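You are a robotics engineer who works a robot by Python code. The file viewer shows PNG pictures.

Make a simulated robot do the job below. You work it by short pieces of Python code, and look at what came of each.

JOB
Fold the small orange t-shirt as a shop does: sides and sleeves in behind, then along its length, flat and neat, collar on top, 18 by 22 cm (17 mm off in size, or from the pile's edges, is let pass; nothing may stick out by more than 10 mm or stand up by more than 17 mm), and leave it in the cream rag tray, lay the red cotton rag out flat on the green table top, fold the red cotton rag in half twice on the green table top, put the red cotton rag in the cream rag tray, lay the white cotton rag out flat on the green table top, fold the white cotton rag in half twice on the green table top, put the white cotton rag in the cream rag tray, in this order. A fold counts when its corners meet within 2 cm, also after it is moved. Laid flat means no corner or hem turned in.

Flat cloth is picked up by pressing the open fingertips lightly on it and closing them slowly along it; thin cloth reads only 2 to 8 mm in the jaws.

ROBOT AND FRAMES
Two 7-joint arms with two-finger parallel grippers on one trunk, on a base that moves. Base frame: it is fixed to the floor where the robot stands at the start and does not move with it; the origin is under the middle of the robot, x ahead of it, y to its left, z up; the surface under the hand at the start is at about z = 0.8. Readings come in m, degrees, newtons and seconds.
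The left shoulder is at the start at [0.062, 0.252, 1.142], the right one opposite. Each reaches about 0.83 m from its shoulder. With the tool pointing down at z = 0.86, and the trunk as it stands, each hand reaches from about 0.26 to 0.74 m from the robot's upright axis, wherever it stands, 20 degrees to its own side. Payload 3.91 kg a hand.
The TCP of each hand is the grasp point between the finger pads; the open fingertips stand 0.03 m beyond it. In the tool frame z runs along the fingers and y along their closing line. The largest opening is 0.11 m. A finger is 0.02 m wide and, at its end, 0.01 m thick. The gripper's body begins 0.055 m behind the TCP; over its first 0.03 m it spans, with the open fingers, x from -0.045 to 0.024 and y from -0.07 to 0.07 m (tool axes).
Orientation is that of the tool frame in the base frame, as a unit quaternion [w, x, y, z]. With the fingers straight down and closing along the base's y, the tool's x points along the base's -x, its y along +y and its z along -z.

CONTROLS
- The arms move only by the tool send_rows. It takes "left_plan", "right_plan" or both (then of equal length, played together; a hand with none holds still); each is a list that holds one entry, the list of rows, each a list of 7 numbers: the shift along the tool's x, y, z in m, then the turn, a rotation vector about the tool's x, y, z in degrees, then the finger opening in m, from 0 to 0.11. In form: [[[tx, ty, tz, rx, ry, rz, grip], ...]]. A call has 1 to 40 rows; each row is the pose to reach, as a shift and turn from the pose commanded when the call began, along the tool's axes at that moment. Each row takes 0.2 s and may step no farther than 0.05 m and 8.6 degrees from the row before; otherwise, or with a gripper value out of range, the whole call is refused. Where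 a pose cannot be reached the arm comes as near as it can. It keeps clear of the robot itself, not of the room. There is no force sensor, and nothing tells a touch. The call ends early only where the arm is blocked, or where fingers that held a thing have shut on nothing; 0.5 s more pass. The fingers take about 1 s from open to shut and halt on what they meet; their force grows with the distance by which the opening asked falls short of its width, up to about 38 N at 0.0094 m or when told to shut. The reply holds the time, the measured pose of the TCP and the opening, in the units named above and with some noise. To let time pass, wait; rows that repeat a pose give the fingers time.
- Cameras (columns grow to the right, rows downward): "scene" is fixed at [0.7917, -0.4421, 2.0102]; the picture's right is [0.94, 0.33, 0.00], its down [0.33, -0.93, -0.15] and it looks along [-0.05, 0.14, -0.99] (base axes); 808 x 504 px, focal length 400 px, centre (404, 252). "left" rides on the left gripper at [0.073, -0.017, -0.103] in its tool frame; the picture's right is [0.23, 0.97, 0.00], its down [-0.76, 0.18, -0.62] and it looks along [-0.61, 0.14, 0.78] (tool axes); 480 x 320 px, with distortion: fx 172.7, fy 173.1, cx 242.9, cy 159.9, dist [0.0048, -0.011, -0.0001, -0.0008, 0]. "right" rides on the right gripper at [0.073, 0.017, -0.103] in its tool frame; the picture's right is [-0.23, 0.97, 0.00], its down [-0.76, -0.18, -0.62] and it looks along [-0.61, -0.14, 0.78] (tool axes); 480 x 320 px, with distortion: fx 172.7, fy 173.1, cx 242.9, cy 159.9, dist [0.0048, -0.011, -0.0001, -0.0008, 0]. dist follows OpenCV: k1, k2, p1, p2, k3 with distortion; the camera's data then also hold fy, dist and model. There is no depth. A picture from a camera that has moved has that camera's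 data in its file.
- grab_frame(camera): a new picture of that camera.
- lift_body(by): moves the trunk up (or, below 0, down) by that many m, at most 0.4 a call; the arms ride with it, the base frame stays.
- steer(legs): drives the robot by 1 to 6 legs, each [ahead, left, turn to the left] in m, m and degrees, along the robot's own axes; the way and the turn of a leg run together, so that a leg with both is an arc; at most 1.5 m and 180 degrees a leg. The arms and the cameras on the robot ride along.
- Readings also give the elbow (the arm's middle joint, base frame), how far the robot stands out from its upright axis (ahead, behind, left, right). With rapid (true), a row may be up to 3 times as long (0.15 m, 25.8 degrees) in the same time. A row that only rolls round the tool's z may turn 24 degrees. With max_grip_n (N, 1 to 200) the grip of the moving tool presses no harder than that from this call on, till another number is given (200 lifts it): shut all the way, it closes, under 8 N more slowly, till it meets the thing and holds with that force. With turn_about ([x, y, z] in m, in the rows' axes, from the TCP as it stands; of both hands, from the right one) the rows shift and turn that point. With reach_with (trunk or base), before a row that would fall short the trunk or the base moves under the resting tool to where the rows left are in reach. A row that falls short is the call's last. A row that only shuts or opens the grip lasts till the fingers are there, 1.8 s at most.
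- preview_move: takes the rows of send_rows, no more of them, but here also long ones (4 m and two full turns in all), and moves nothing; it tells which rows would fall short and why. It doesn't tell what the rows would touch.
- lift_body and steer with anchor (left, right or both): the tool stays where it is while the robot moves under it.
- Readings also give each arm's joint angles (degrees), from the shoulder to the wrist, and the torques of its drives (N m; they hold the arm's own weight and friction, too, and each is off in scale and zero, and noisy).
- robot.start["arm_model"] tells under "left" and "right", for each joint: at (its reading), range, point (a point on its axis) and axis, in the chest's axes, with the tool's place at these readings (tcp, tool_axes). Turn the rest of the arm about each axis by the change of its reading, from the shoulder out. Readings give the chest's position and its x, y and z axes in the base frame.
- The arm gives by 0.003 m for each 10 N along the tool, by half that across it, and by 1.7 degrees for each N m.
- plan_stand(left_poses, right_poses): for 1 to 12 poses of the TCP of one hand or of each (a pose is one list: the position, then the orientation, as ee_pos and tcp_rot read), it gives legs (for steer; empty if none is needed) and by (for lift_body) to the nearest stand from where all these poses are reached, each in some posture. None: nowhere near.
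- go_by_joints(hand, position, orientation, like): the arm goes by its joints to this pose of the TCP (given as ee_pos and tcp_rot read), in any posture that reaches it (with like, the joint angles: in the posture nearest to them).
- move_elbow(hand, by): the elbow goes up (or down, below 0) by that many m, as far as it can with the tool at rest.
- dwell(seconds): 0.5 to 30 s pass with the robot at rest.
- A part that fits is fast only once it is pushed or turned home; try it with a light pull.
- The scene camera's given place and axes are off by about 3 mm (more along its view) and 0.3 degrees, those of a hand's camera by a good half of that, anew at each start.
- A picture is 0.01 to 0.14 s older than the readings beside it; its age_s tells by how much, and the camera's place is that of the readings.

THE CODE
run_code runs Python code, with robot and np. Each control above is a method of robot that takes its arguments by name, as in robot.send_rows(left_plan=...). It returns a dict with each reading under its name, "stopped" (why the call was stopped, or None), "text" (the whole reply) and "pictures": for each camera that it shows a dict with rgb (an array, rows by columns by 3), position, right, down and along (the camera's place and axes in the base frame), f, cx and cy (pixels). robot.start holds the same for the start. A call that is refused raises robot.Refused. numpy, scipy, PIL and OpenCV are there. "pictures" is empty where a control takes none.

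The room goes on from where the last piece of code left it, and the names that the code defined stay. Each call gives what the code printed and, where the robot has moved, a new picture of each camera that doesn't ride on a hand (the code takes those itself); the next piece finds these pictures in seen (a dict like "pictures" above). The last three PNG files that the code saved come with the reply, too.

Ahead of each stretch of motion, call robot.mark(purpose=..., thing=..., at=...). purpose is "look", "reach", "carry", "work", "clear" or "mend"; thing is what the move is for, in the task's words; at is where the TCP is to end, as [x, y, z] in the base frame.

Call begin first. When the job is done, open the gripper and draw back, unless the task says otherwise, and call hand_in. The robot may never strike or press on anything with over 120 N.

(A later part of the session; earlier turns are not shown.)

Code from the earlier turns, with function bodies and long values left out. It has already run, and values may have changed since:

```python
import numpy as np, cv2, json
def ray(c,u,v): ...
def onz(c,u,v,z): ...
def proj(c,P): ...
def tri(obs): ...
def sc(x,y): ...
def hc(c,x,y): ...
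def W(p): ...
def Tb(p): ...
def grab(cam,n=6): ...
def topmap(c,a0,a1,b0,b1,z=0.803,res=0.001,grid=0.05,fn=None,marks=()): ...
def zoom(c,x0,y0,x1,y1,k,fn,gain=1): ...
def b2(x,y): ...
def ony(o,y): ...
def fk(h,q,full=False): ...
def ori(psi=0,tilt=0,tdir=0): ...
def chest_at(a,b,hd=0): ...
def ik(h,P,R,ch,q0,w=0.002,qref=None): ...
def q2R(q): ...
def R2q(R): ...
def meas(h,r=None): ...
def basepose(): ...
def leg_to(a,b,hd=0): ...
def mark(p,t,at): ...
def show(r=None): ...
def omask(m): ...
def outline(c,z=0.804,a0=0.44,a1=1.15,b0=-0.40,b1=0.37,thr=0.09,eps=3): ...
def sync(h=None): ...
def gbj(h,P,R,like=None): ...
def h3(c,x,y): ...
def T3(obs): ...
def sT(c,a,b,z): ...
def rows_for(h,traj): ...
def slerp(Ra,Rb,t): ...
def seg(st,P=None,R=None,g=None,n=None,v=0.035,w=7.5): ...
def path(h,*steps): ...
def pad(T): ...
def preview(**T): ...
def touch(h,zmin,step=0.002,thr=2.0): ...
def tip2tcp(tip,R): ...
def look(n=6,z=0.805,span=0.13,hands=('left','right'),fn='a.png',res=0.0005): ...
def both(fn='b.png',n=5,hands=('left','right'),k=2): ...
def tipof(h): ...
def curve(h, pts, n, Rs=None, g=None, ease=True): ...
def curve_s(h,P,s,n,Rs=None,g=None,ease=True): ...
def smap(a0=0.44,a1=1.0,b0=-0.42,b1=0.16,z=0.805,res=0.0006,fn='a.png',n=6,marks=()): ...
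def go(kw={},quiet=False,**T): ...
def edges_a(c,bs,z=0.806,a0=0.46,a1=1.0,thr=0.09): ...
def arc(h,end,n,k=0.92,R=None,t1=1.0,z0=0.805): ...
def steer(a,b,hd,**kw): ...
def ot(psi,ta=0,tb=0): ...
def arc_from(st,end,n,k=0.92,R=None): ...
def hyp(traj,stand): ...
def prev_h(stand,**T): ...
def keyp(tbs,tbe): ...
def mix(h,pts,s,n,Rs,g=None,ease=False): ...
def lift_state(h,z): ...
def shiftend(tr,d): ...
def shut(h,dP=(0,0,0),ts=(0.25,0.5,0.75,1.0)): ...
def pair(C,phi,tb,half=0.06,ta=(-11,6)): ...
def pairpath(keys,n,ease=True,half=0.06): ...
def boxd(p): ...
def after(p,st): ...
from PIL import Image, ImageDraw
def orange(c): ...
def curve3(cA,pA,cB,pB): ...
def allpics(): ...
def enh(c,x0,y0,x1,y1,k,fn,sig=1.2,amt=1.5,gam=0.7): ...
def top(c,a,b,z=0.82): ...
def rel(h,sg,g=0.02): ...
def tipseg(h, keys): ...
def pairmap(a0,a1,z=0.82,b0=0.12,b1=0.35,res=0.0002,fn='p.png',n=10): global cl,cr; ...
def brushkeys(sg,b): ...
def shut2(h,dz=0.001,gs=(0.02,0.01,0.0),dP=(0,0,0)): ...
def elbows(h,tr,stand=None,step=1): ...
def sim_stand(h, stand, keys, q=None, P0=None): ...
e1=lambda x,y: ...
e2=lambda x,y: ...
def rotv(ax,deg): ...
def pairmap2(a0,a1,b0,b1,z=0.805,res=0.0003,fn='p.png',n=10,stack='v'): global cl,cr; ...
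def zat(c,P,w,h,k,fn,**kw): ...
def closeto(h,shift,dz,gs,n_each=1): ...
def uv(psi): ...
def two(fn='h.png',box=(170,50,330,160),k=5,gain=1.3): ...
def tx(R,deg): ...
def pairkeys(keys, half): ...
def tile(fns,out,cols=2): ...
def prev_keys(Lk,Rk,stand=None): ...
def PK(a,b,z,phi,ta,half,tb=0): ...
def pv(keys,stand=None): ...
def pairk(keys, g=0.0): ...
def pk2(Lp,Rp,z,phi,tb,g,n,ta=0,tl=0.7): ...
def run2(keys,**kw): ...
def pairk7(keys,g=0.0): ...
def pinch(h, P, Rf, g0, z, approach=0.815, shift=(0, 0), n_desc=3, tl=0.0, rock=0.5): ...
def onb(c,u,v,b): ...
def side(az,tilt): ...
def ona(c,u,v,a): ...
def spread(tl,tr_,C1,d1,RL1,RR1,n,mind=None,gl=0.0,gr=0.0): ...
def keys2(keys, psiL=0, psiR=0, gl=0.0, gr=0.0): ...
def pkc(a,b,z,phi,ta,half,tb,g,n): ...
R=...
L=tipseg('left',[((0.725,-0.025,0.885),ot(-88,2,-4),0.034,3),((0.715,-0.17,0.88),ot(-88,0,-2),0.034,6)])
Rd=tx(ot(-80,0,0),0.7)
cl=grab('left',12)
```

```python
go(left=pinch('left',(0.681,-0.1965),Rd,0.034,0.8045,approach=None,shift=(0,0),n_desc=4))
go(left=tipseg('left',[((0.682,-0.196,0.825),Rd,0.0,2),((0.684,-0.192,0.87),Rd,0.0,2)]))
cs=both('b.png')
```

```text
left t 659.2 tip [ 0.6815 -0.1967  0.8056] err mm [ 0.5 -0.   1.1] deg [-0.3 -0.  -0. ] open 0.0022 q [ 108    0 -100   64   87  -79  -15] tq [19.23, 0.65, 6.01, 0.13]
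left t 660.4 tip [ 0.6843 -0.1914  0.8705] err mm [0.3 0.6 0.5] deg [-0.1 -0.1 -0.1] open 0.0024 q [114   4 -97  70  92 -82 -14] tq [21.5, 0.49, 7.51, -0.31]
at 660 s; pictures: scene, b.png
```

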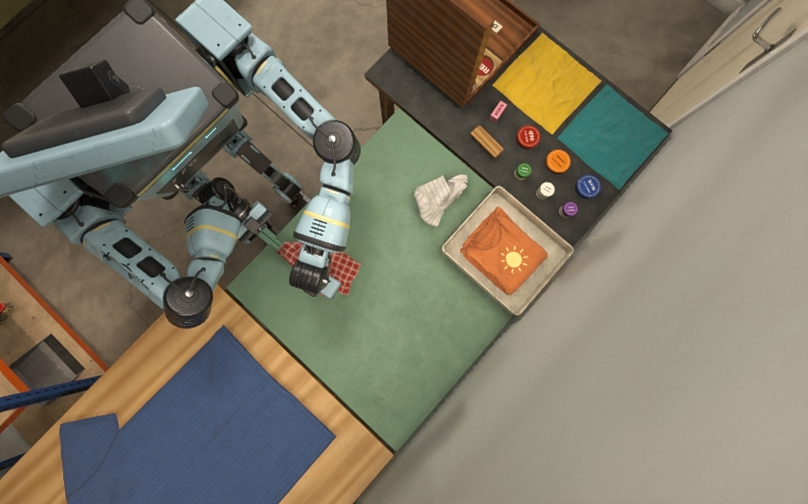

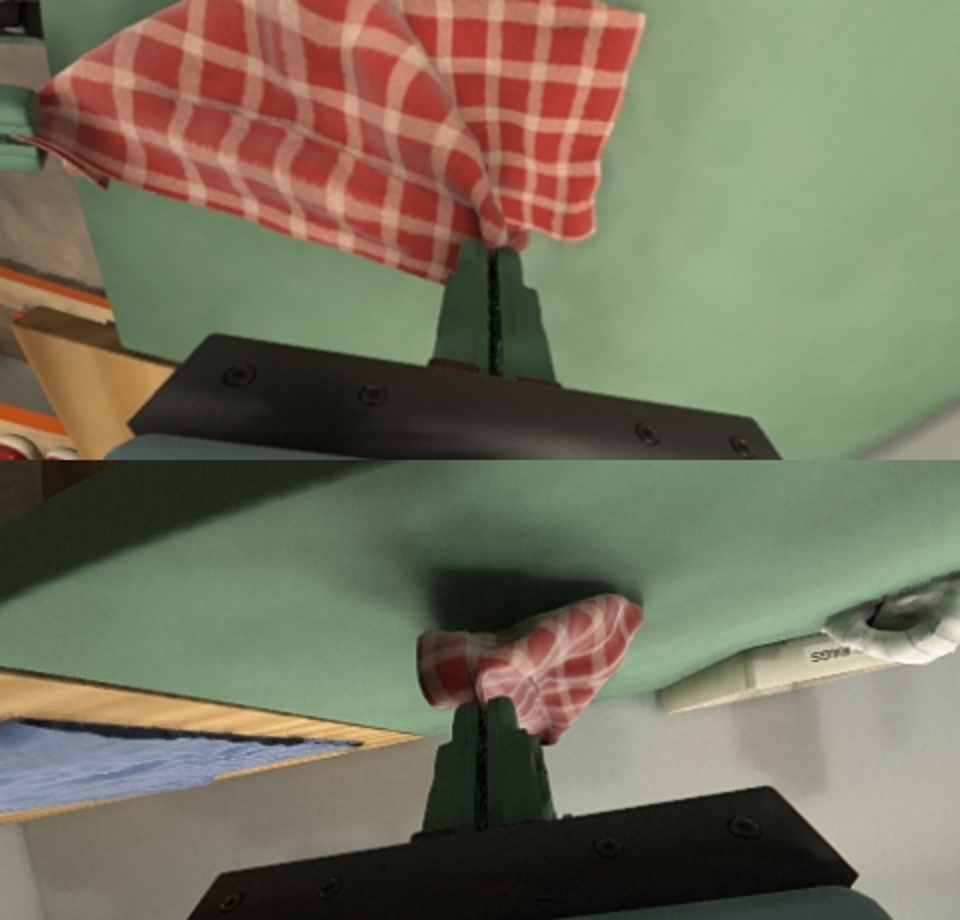

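```python
def kk2(a,b,z,phi,half,taL,taR,psiR,n):
    yy,ff=uv(phi); C=np.array([a,b,z])
    return (C+yy*half,ot(phi+2,taL*np.cos(np.radians(phi)),taL*np.sin(np.radians(phi))),0.0,n),(C-yy*half,ot(psiR,taR,0),0.0,n)
keys=[kk2(0.605,-0.198,0.93,-78,0.086,2,46,0,3),kk2(0.615,-0.19,1.01,-58,0.087,6,34,0,4),kk2(0.62,-0.178,1.07,-30,0.088,14,25,0,5),kk2(0.62,-0.168,1.09,-2,0.089,20,20,0,5)]
L=tipseg('left',[k[0] for k in keys]); R=tipseg('right',[k[1] for k in keys])
r=preview(left=L,right=R)
print(elbows('left',L,step=4))
if 'every row' in r['text']:
    mark('mend','red cotton rag',(0.61,-0.168,1.118))
    go(left=L,right=R); cs=both('b.png')
```

```text
every row is in reach
[([0.54, 0.08, 1.14], 0, [116, 5, -96, 72, 93, -84, -12]), ([0.53, 0.12, 1.18], 0, [123, 12, -92, 78, 96, -87, 1]), ([0.52, 0.17, 1.21], 0, [129, 21, -89, 89, 98, -87, 24]), ([0.5, 0.21, 1.24], 0, [134, 28, -88, 101, 96, -88, 52]), ([0.48, 0.22, 1.26], 0, [139, 30, -89, 112, 94, -91, 82]), ([0.48, 0.22, 1.26], 0, [139, 30, -89, 112, 94, -91, 82])]
left t 664.2 tip [ 0.6231 -0.0789  1.0899] err mm [-0.   0.  -0.1] deg [ 0.2 -0.1  0.2] open 0.0024 q [139  30 -90 112  93 -90  82] tq [16.68, 1.66, 7.85, -2.54]
right t 664.2 tip [ 0.6175 -0.2569  1.0895] err mm [ 0.7  0.  -0.5] deg [ 0.1  0.  -0.1] open 0.0019 q [139  29 -89 112  94 -91  83] tq [12.67, 0.19, 7.36, -2.84]
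at 664 s; pictures: scene, b.png
```

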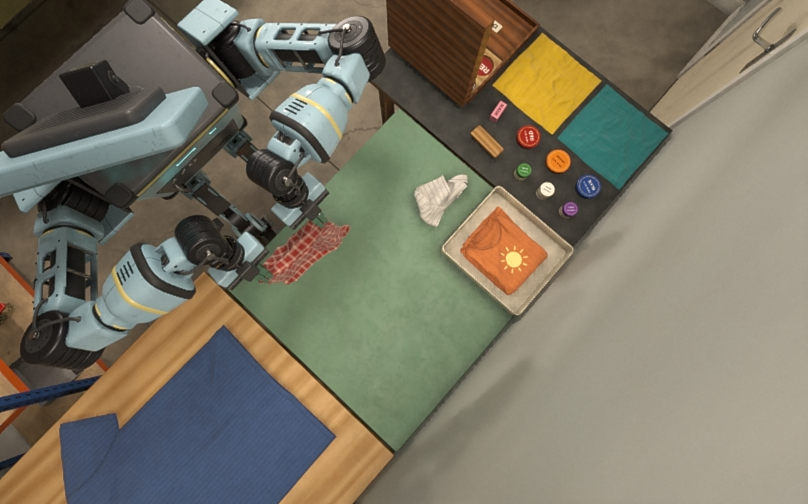

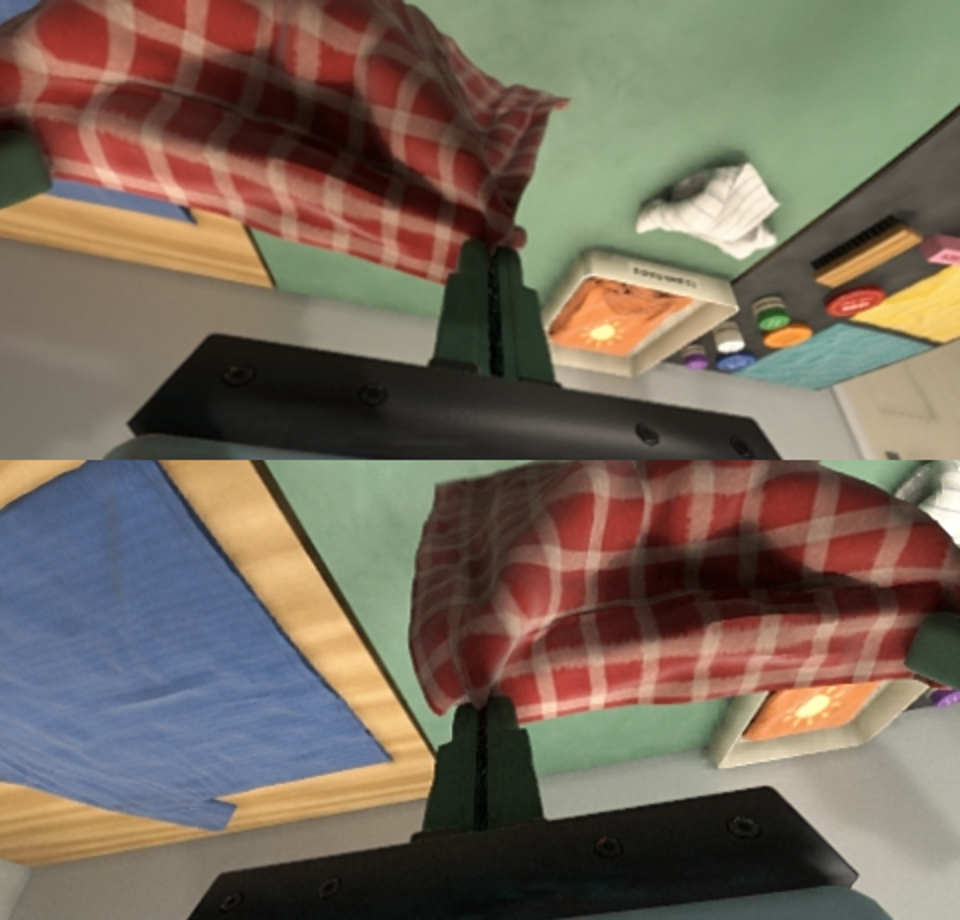

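```python
c=smap(0.48,0.76,-0.34,0.02,z=0.845,res=0.0004,fn='a.png',n=10)
cl=grab('left',8); cr=grab('right',8)
Image.fromarray(np.vstack([cl['rgb'][:170],cr['rgb'][:170]])).resize((1200,850),Image.BICUBIC).save('b.png')
print('A',onz(cl,285,51,0.845),'B',onz(cr,218,13,0.845))
```

```text
A [ 0.6009 -0.2711  0.845 ] B [ 0.4518 -0.4918  0.845 ]
at 665 s; pictures: a.png, b.png
```

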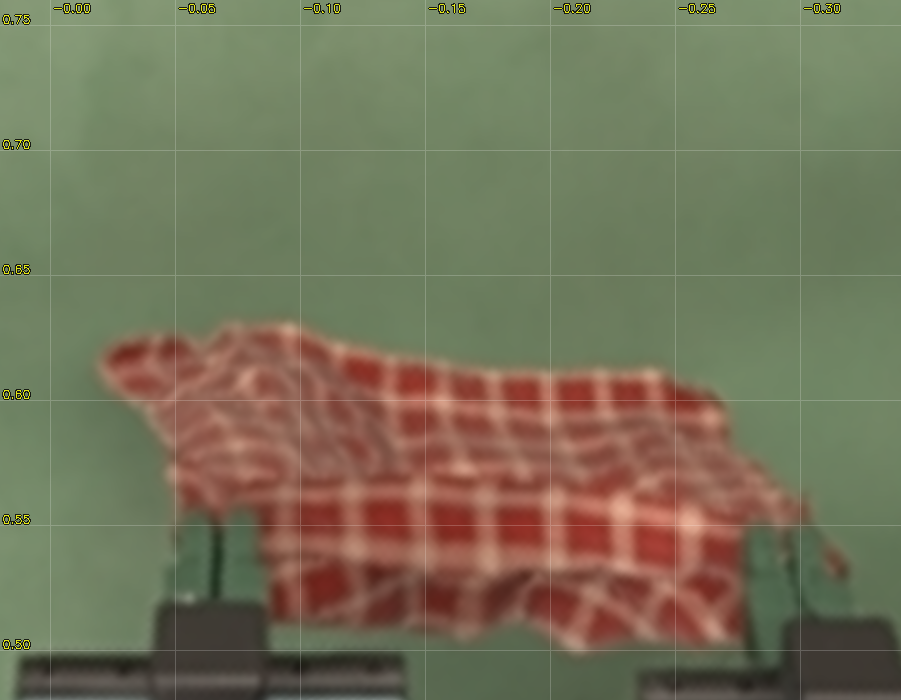

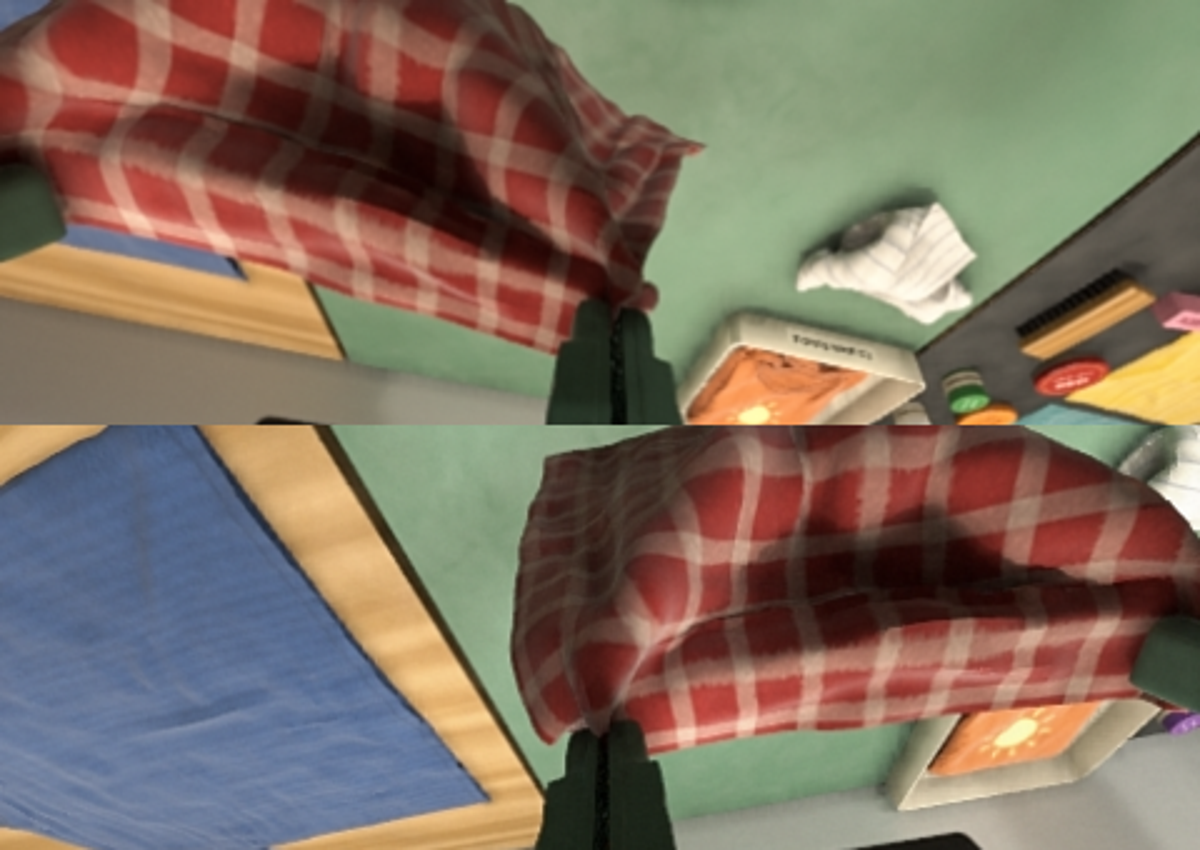

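```python
hb=-0.168; hh=0.0895
K1=[(0.585,hb,1.075,0,22,hh,2),(0.56,hb,1.056,0,22,hh,2),(0.60,hb,1.036,0,18,hh,3),(0.65,hb,1.018,0,14,hh,3),(0.70,hb,0.99,0,10,hh,3)]
K2=[(0.75,hb,0.94,0,8,hh,3),(0.79,hb,0.875,0,6,hh,3),(0.815,hb,0.82,0,6,hh,3)]
L,R=keys2(K1+K2); r=preview(left=L,right=R)
if 'every row' in r['text']:
    mark('mend','red cotton rag',(0.812,hb,0.85))
    L,R=keys2(K1); go(left=L,right=R)
    cl=grab('left',8); cr=grab('right',8)
    Image.fromarray(np.vstack([cl['rgb'][:170],cr['rgb'][:170]])).resize((1200,850),Image.BICUBIC).save('b.png')
    c=smap(0.48,0.76,-0.34,0.02,z=0.805,res=0.0004,fn='a.png',n=10)
```

```text
every row is in reach
left t 668.5 tip [ 0.7005 -0.0784  0.9894] err mm [ 0.3  0.3 -0.6] deg [-0.2 -0.2 -0.2] open 0.0024 q [127  24 -95  92  91 -85  67] tq [20.77, 1.4, 8.02, -0.88]
right t 668.5 tip [ 0.7008 -0.2571  0.9897] err mm [ 0.8  0.4 -0.3] deg [ 0.1 -0.1  0.2] open 0.0019 q [127  24 -95  91  91 -86  67] tq [15.21, 0.65, 8.06, -1.53]
at 669 s; pictures: scene, b.png, a.png
```

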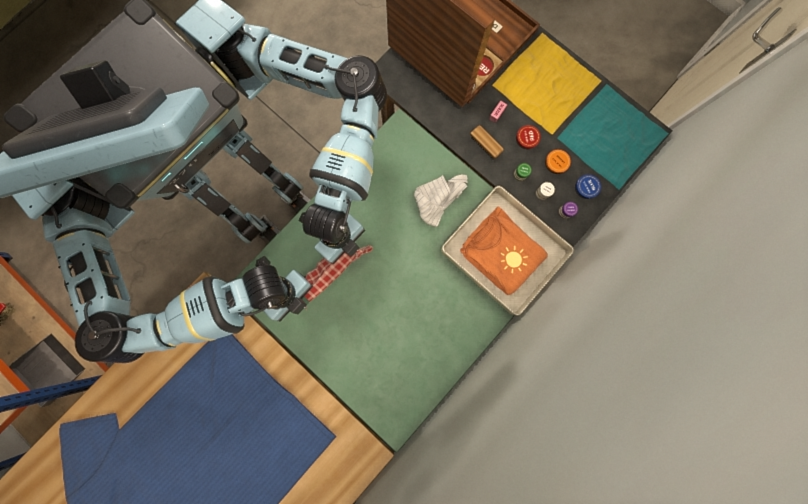

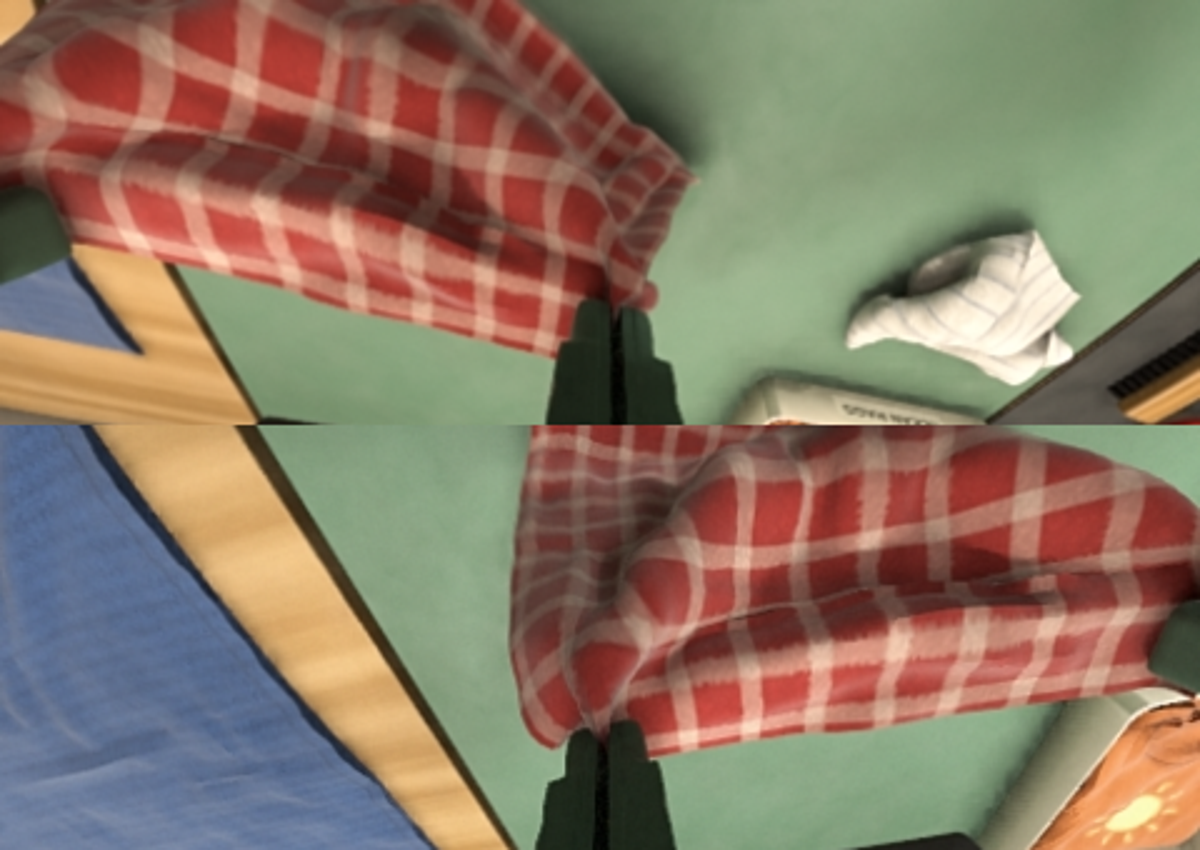

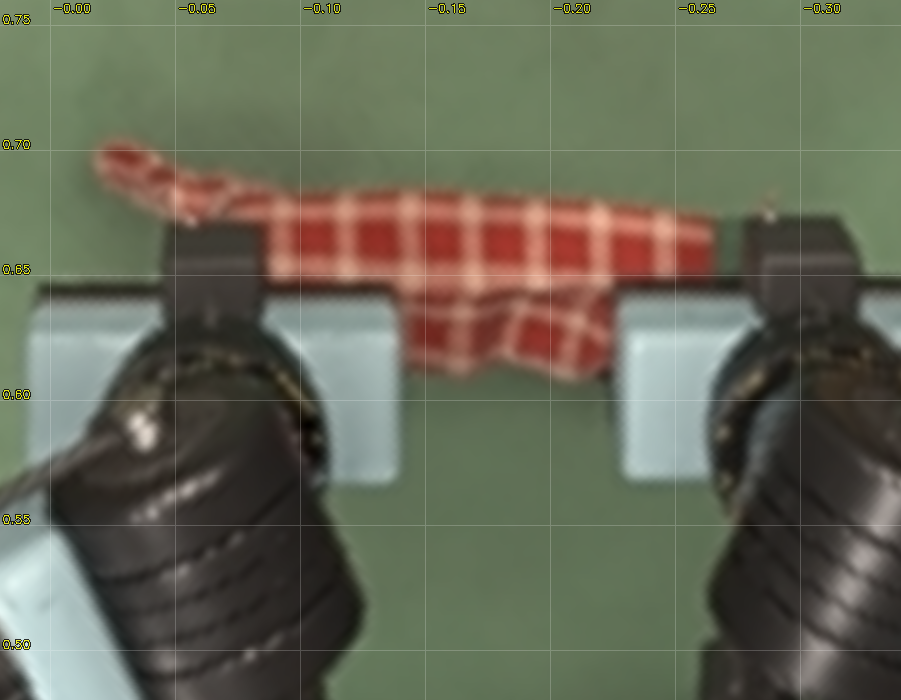

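```python
K2=[(0.735,hb,0.968,0,9,hh,3),(0.775,hb,0.944,0,9,hh,3),(0.81,hb,0.905,0,10,hh,3),(0.83,hb,0.86,0,10,hh,2),(0.84,hb,0.822,0,10,hh,2)]
L,R=keys2(K2); r=preview(left=L,right=R)
if 'every row' in r['text']:
    go(left=L,right=R)
    cl=grab('left',8); cr=grab('right',8)
    Image.fromarray(np.vstack([cl['rgb'][:170],cr['rgb'][:170]])).resize((1200,850),Image.BICUBIC).save('b.png')
    c=smap(0.54,0.9,-0.34,0.02,z=0.805,res=0.0004,fn='a.png',n=10)
```

```text
every row is in reach
left t 671.9 tip [ 0.8399 -0.0782  0.8214] err mm [ 0.   0.4 -0.5] deg [-0.1  0.1 -0.2] open 0.0024 q [107   1 -97  33  86 -71  34] tq [24.24, 0.99, 3.92, 0.07]
right t 671.9 tip [ 0.8403 -0.2575  0.8216] err mm [ 0.3 -0.  -0.4] deg [-0.1 -0.1  0. ] open 0.0019 q [107   0 -96  32  85 -71  34] tq [18.44, 0.16, 3.54, -0.57]
at 672 s; pictures: scene, b.png, a.png
```

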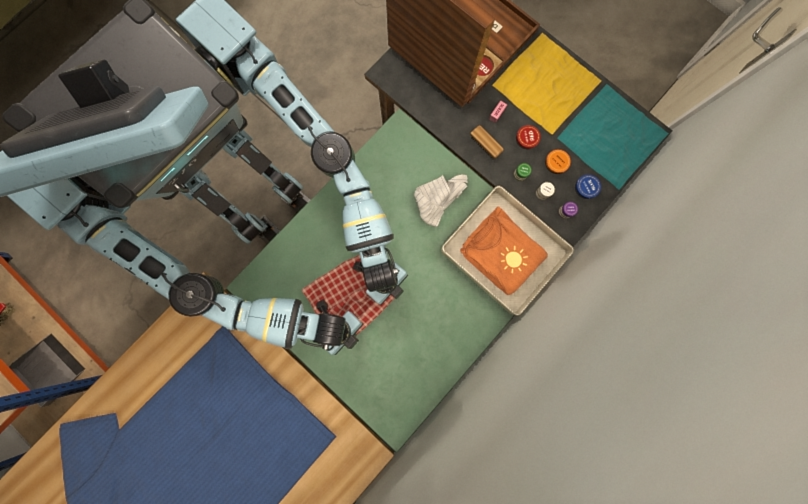

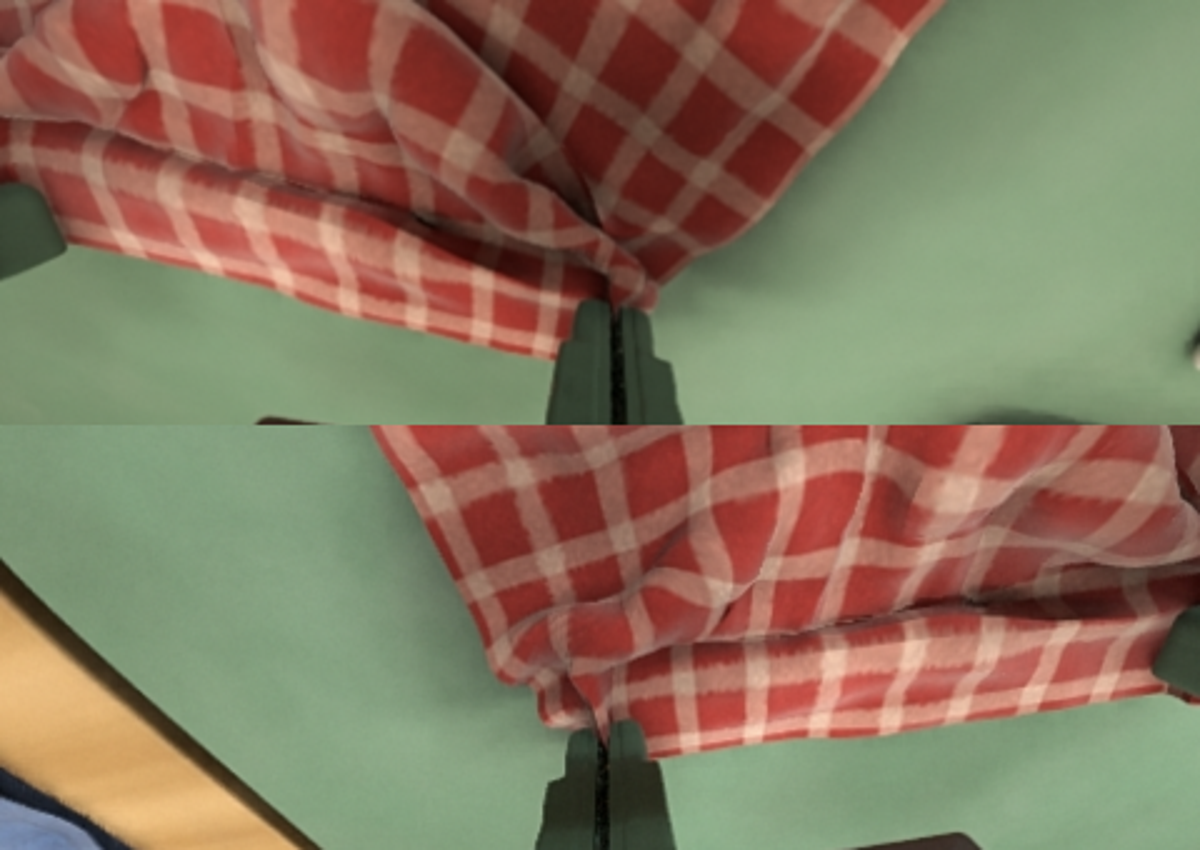

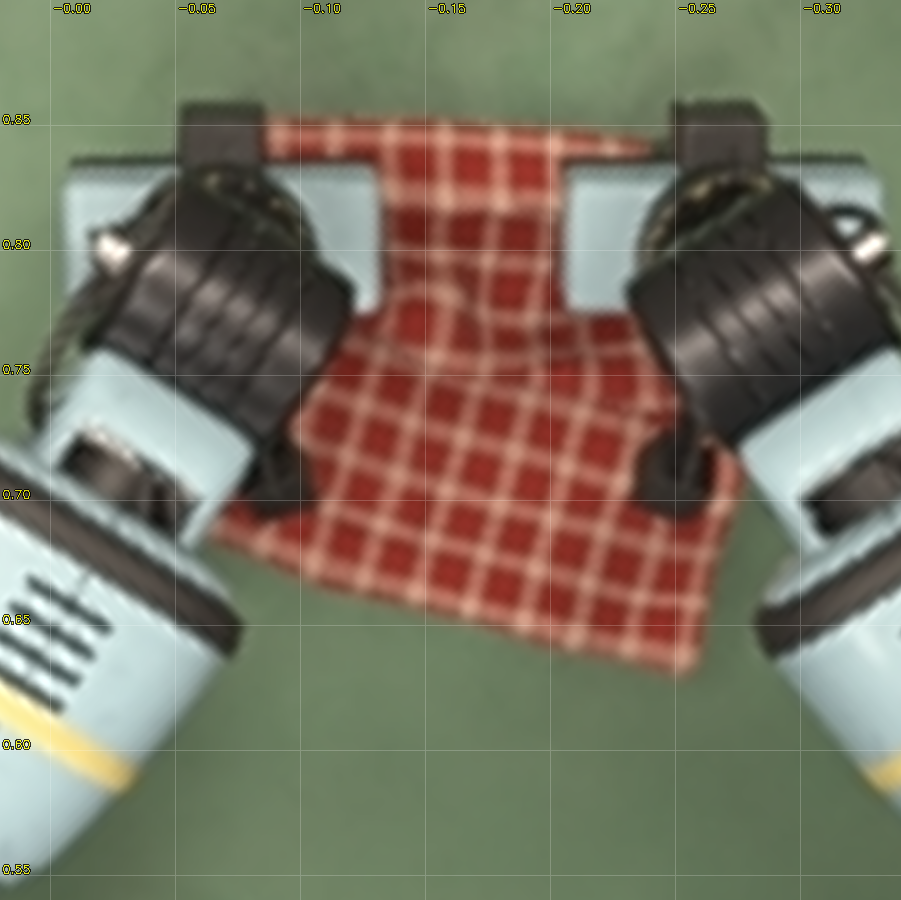

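```python
def kp(aL,aR,z,psi,ta,g,n):
    return ((aL[0],aL[1],z),ot(psi,ta,0),g,n),((aR[0],aR[1],z),ot(psi,ta,0),g,n)
L0=(0.84,hb+hh); R0=(0.84,hb-hh)
keys=[kp(L0,R0,0.812,0,10,0.012,2),kp((0.84,hb+hh+0.004),(0.84,hb-hh-0.004),0.813,0,10,0.03,2),kp((0.835,hb+hh+0.004),(0.835,hb-hh-0.004),0.86,0,8,0.034,2),
      kp((0.79,-0.055),(0.745,-0.255),0.875,-8,4,0.034,3),kp((0.735,-0.045),(0.665,-0.238),0.865,-17,0,0.034,3)]
mark('mend','red cotton rag',(0.70,-0.14,0.835))
run2(keys)
pairmap2(0.60,0.88,-0.32,0.02,z=0.805,res=0.0005,stack='h')
c=smap(0.54,0.9,-0.34,0.02,z=0.805,res=0.0004,fn='a.png',n=10)
```

```text
left t 674.7 tip [ 0.7352 -0.0453  0.8646] err mm [ 0.1 -0.3 -0.4] deg [ 0.  -0.1 -0. ] open 0.0343 q [114  21 -99  72  91 -80  35] tq [21.69, 0.66, 7.58, -0.38]
right t 674.7 tip [ 0.665  -0.2377  0.8646] err mm [-0.   0.3 -0.4] deg [-0. -0. -0.] open 0.0341 q [114  20 -98  88  89 -81  85] tq [15.89, 0.47, 7.78, -0.86]
cams [ 0.66   -0.0405  0.9975] [ 0.6015 -0.2002  0.9972]
at 675 s; pictures: scene, p.png, a.png
```

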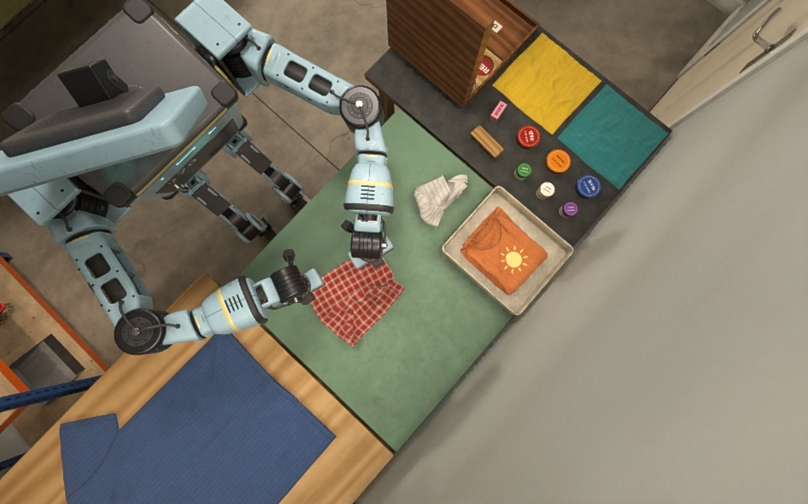

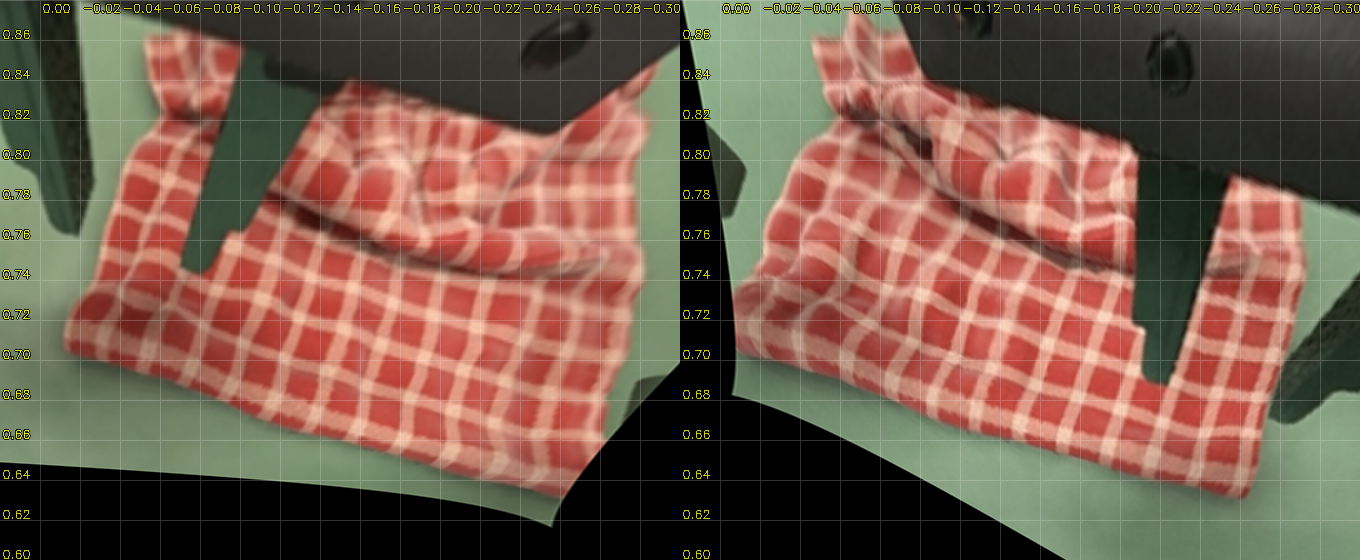

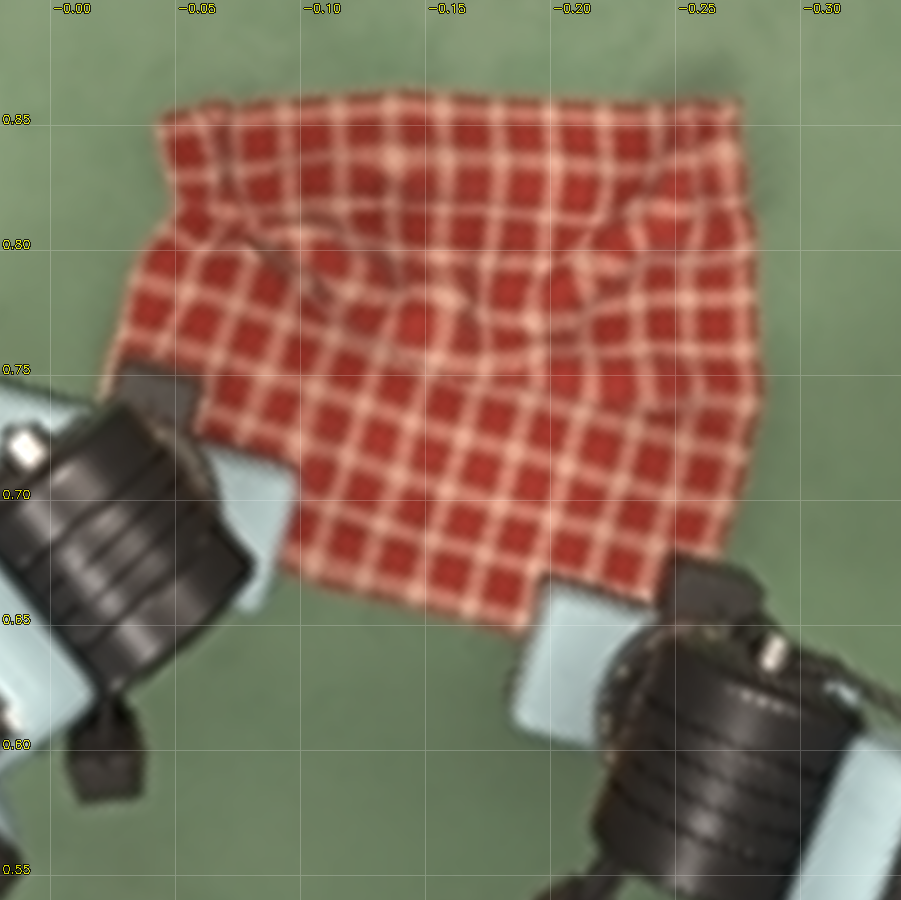

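```python
f=zat(cl,(0.72,-0.04,0.806),170,130,6,'l.png')
f=zat(cr,(0.72,-0.04,0.806),130,110,8,'r.png')
```

```text
l.png 162 27 6
r.png 350 0 8
at 675 s; pictures: l.png, r.png
```

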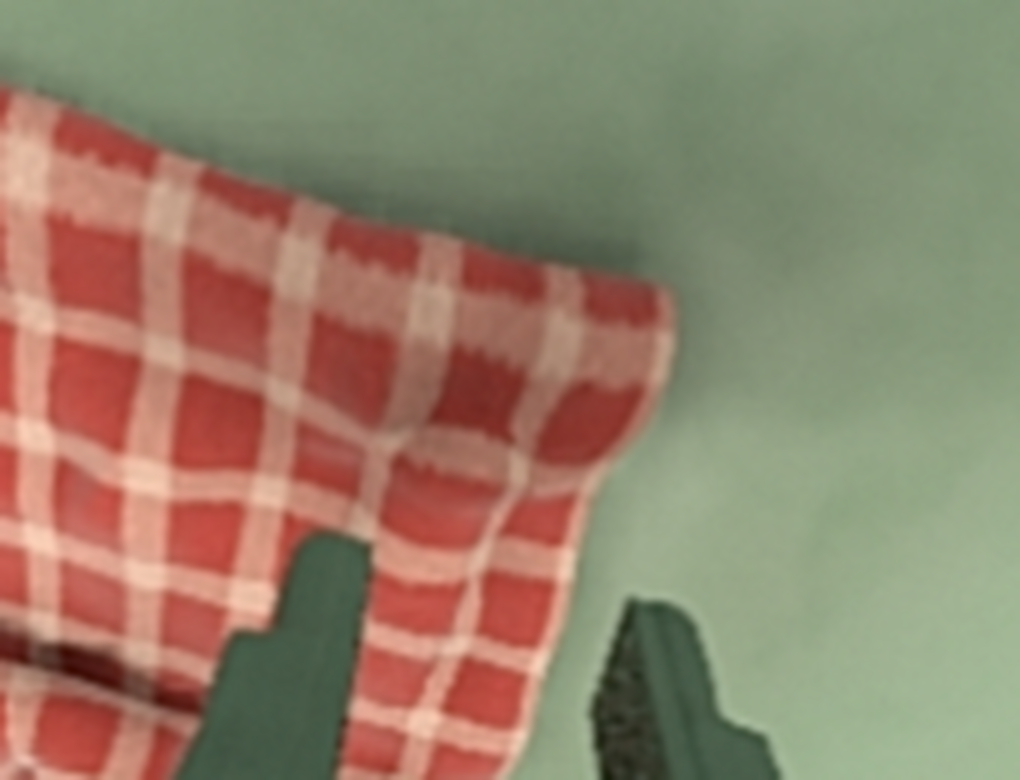

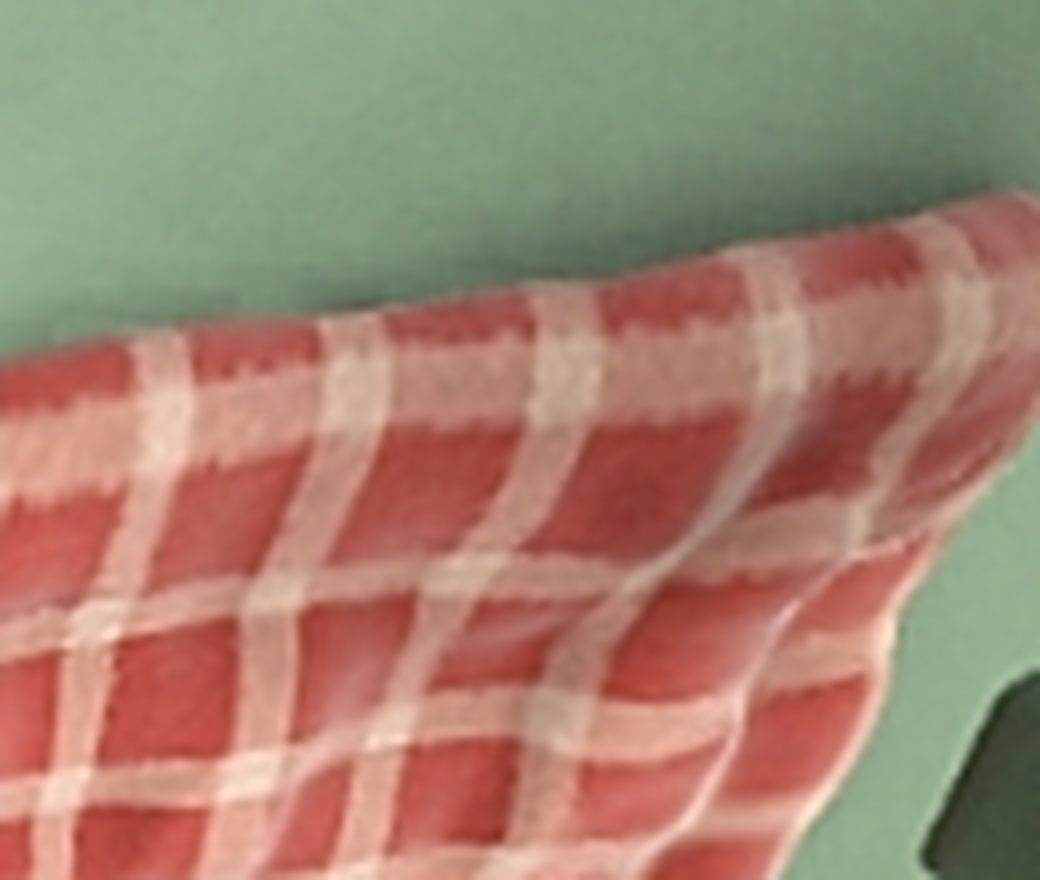

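```python
def st(P,az,g,z,ta,n,hand):
    # P: place of the far finger's inner face; closing axis along az
    d=np.array([np.cos(np.radians(az)),np.sin(np.radians(az))]); C=np.array(P)-d*g/2
    R=tx(ot(az-90,ta*d[0],ta*d[1]),0.7) if hand=='left' else ot(az+90,ta*d[0],ta*d[1])
    return ((C[0],C[1],z),R,g,n)
PL=(0.850,-0.067); PR=(0.80,-0.276)
Lk=[st(PL,-10,0.046,0.845,1.5,9,'left'),st(PL,-10,0.046,0.812,1.5,3,'left'),st(PL,-10,0.046,0.8024,1.5,2,'left')]
Rk=[st(PR,-6,0.07,0.845,0,13,'right'),st(PR,-6,0.07,0.812,0,3,'right'),st(PR,-6,0.07,0.8022,0,2,'right')]
Lk[0]=st(PL,-10,0.046,0.845,1.5,13,'left')
r=preview(left=tipseg('left',Lk),right=tipseg('right',Rk))
if 'every row' in r['text']:
    mark('mend','red cotton rag',(0.80,-0.165,0.832))
    go(left=tipseg('left',Lk[:1]),right=tipseg('right',Rk[:1]))
    pairmap2(0.68,0.89,-0.32,0.0,z=0.805,res=0.0005,stack='h')
```

```text
left hand would fall short: row 14, 15, 16, 17, 18 (row 14: the arm is stretched; short by 0.011 m and 0.0 degrees; the last pose is in reach with the trunk moved by -0.05 m; with reach_with the robot looks for a place from which the rows are in reach)
at 675 s; pictures: scene
```

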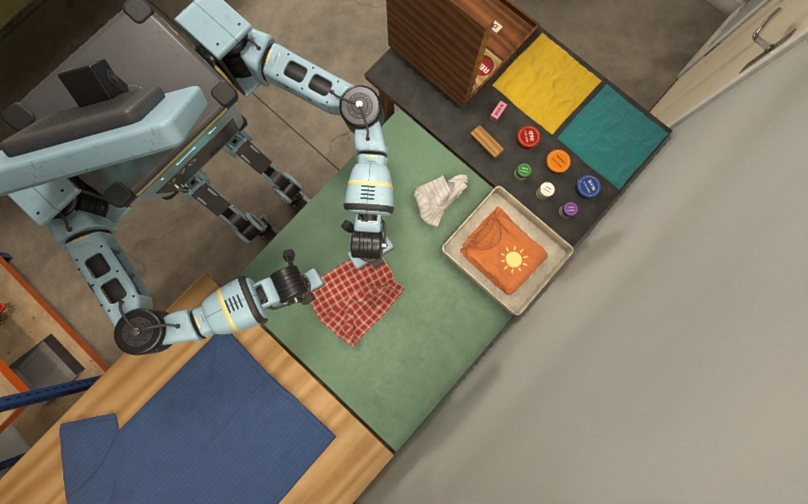

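```python
mark('mend','red cotton rag',(0.80,-0.165,0.832))
steer(0.201,-0.17,0)
r=preview(left=tipseg('left',Lk),right=tipseg('right',Rk))
if 'every row' in r['text']:
    go(left=tipseg('left',Lk[:1]),right=tipseg('right',Rk[:1]))
    pairmap2(0.68,0.89,-0.32,0.0,z=0.805,res=0.0005,stack='h')
```

```text
['stands out: [0.65, 0.29, 0.42, 0.4]']
t 676.2 stopped None base [ 0.2   -0.167  0.1  ] chest [ 0.242 -0.169  1.157]
  left [ 0.7943 -0.0452  0.895 ] z [ 0.  0. -1.] x [-0.96  0.29  0.  ] open 0.0343 q [114.0, 20.9, -98.8, 72.3, 91.4, -80.6, 34.6] elb [0.58 0.17 1.13]
  right [ 0.7244 -0.238   0.8951] z [-0. -0. -1.] x [-0.96  0.29  0.  ] open 0.0341 q [114.0, 20.1, -98.5, 87.8, 88.8, -80.9, 84.8] elb [ 0.58 -0.51  1.13]
every row is in reach
left t 679.2 tip [ 0.8278 -0.0632  0.845 ] err mm [ 0.6 -0.3  0. ] deg [0.1 0.2 0.1] open 0.0444 q [111  13 -98  58  91 -79 -55] tq [22.52, 0.79, 6.26, 0.38]
right t 679.2 tip [ 0.7661 -0.2726  0.8447] err mm [ 0.9 -0.3 -0.3] deg [ 0.  -0.   0.2] open 0.0701 q [ 112   21 -100   79   89  -79  -26] tq [15.69, -0.41, 7.42, -0.59]
cams [0.8217 0.0111 0.9782] [ 0.7425 -0.3428  0.9776]
at 679 s; pictures: scene, p.png
```

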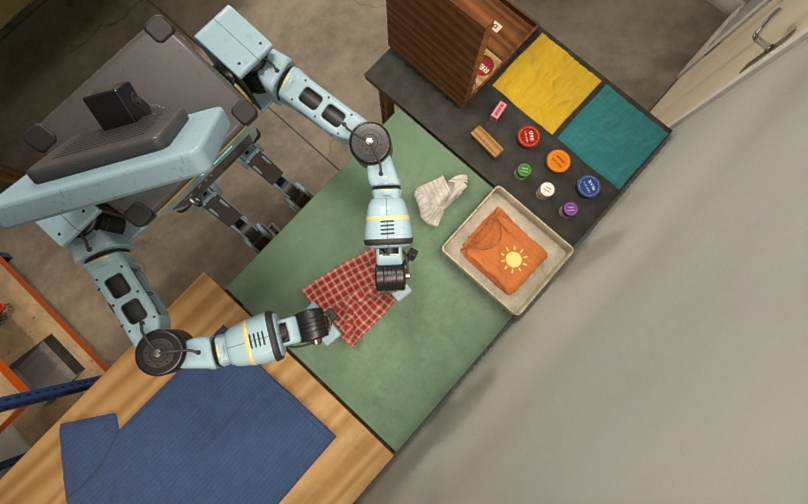

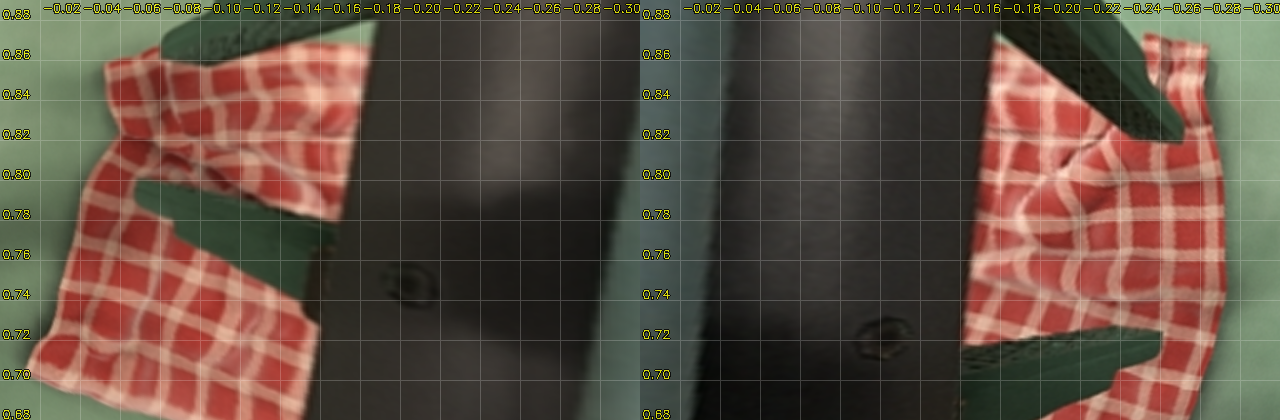

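```python
Lk2=Lk[1:]+[st(PL,-10,0.046+0.064*f,0.8022,1.5*(1-f)+0.3*f,1,'left') for f in np.linspace(0,1,7)[1:]]
Lk2+=[Lk2[-1]]
Rk2=Rk[1:]+[st(PR,-6,0.07+0.012*f,0.8022,0,1,'right') for f in [0,0,0.5,0.5,1,1]]
Rk2+=[Rk2[-1]]
go(left=tipseg('left',Lk2),right=tipseg('right',Rk2))
cs=both('b.png')
c=smap(0.54,0.9,-0.34,0.02,z=0.805,res=0.0004,fn='a.png',n=8)
```

```text
left t 681.9 tip [ 0.7976 -0.0579  0.8043] err mm [ 1.6 -0.3  2.1] deg [-0.2 -0.4 -0.3] open 0.1099 q [ 108   17 -100   67   88  -76  -50] tq [19.84, 1.58, 5.5, 0.53]
right t 681.9 tip [ 0.7605 -0.2715  0.804 ] err mm [1.4 0.2 1.8] deg [ 0.1  0.2 -0.1] open 0.0816 q [ 108   20 -100   78   86  -76  -26] tq [14.21, 0.22, 5.78, 0.04]
at 682 s; pictures: scene, b.png, a.png
```

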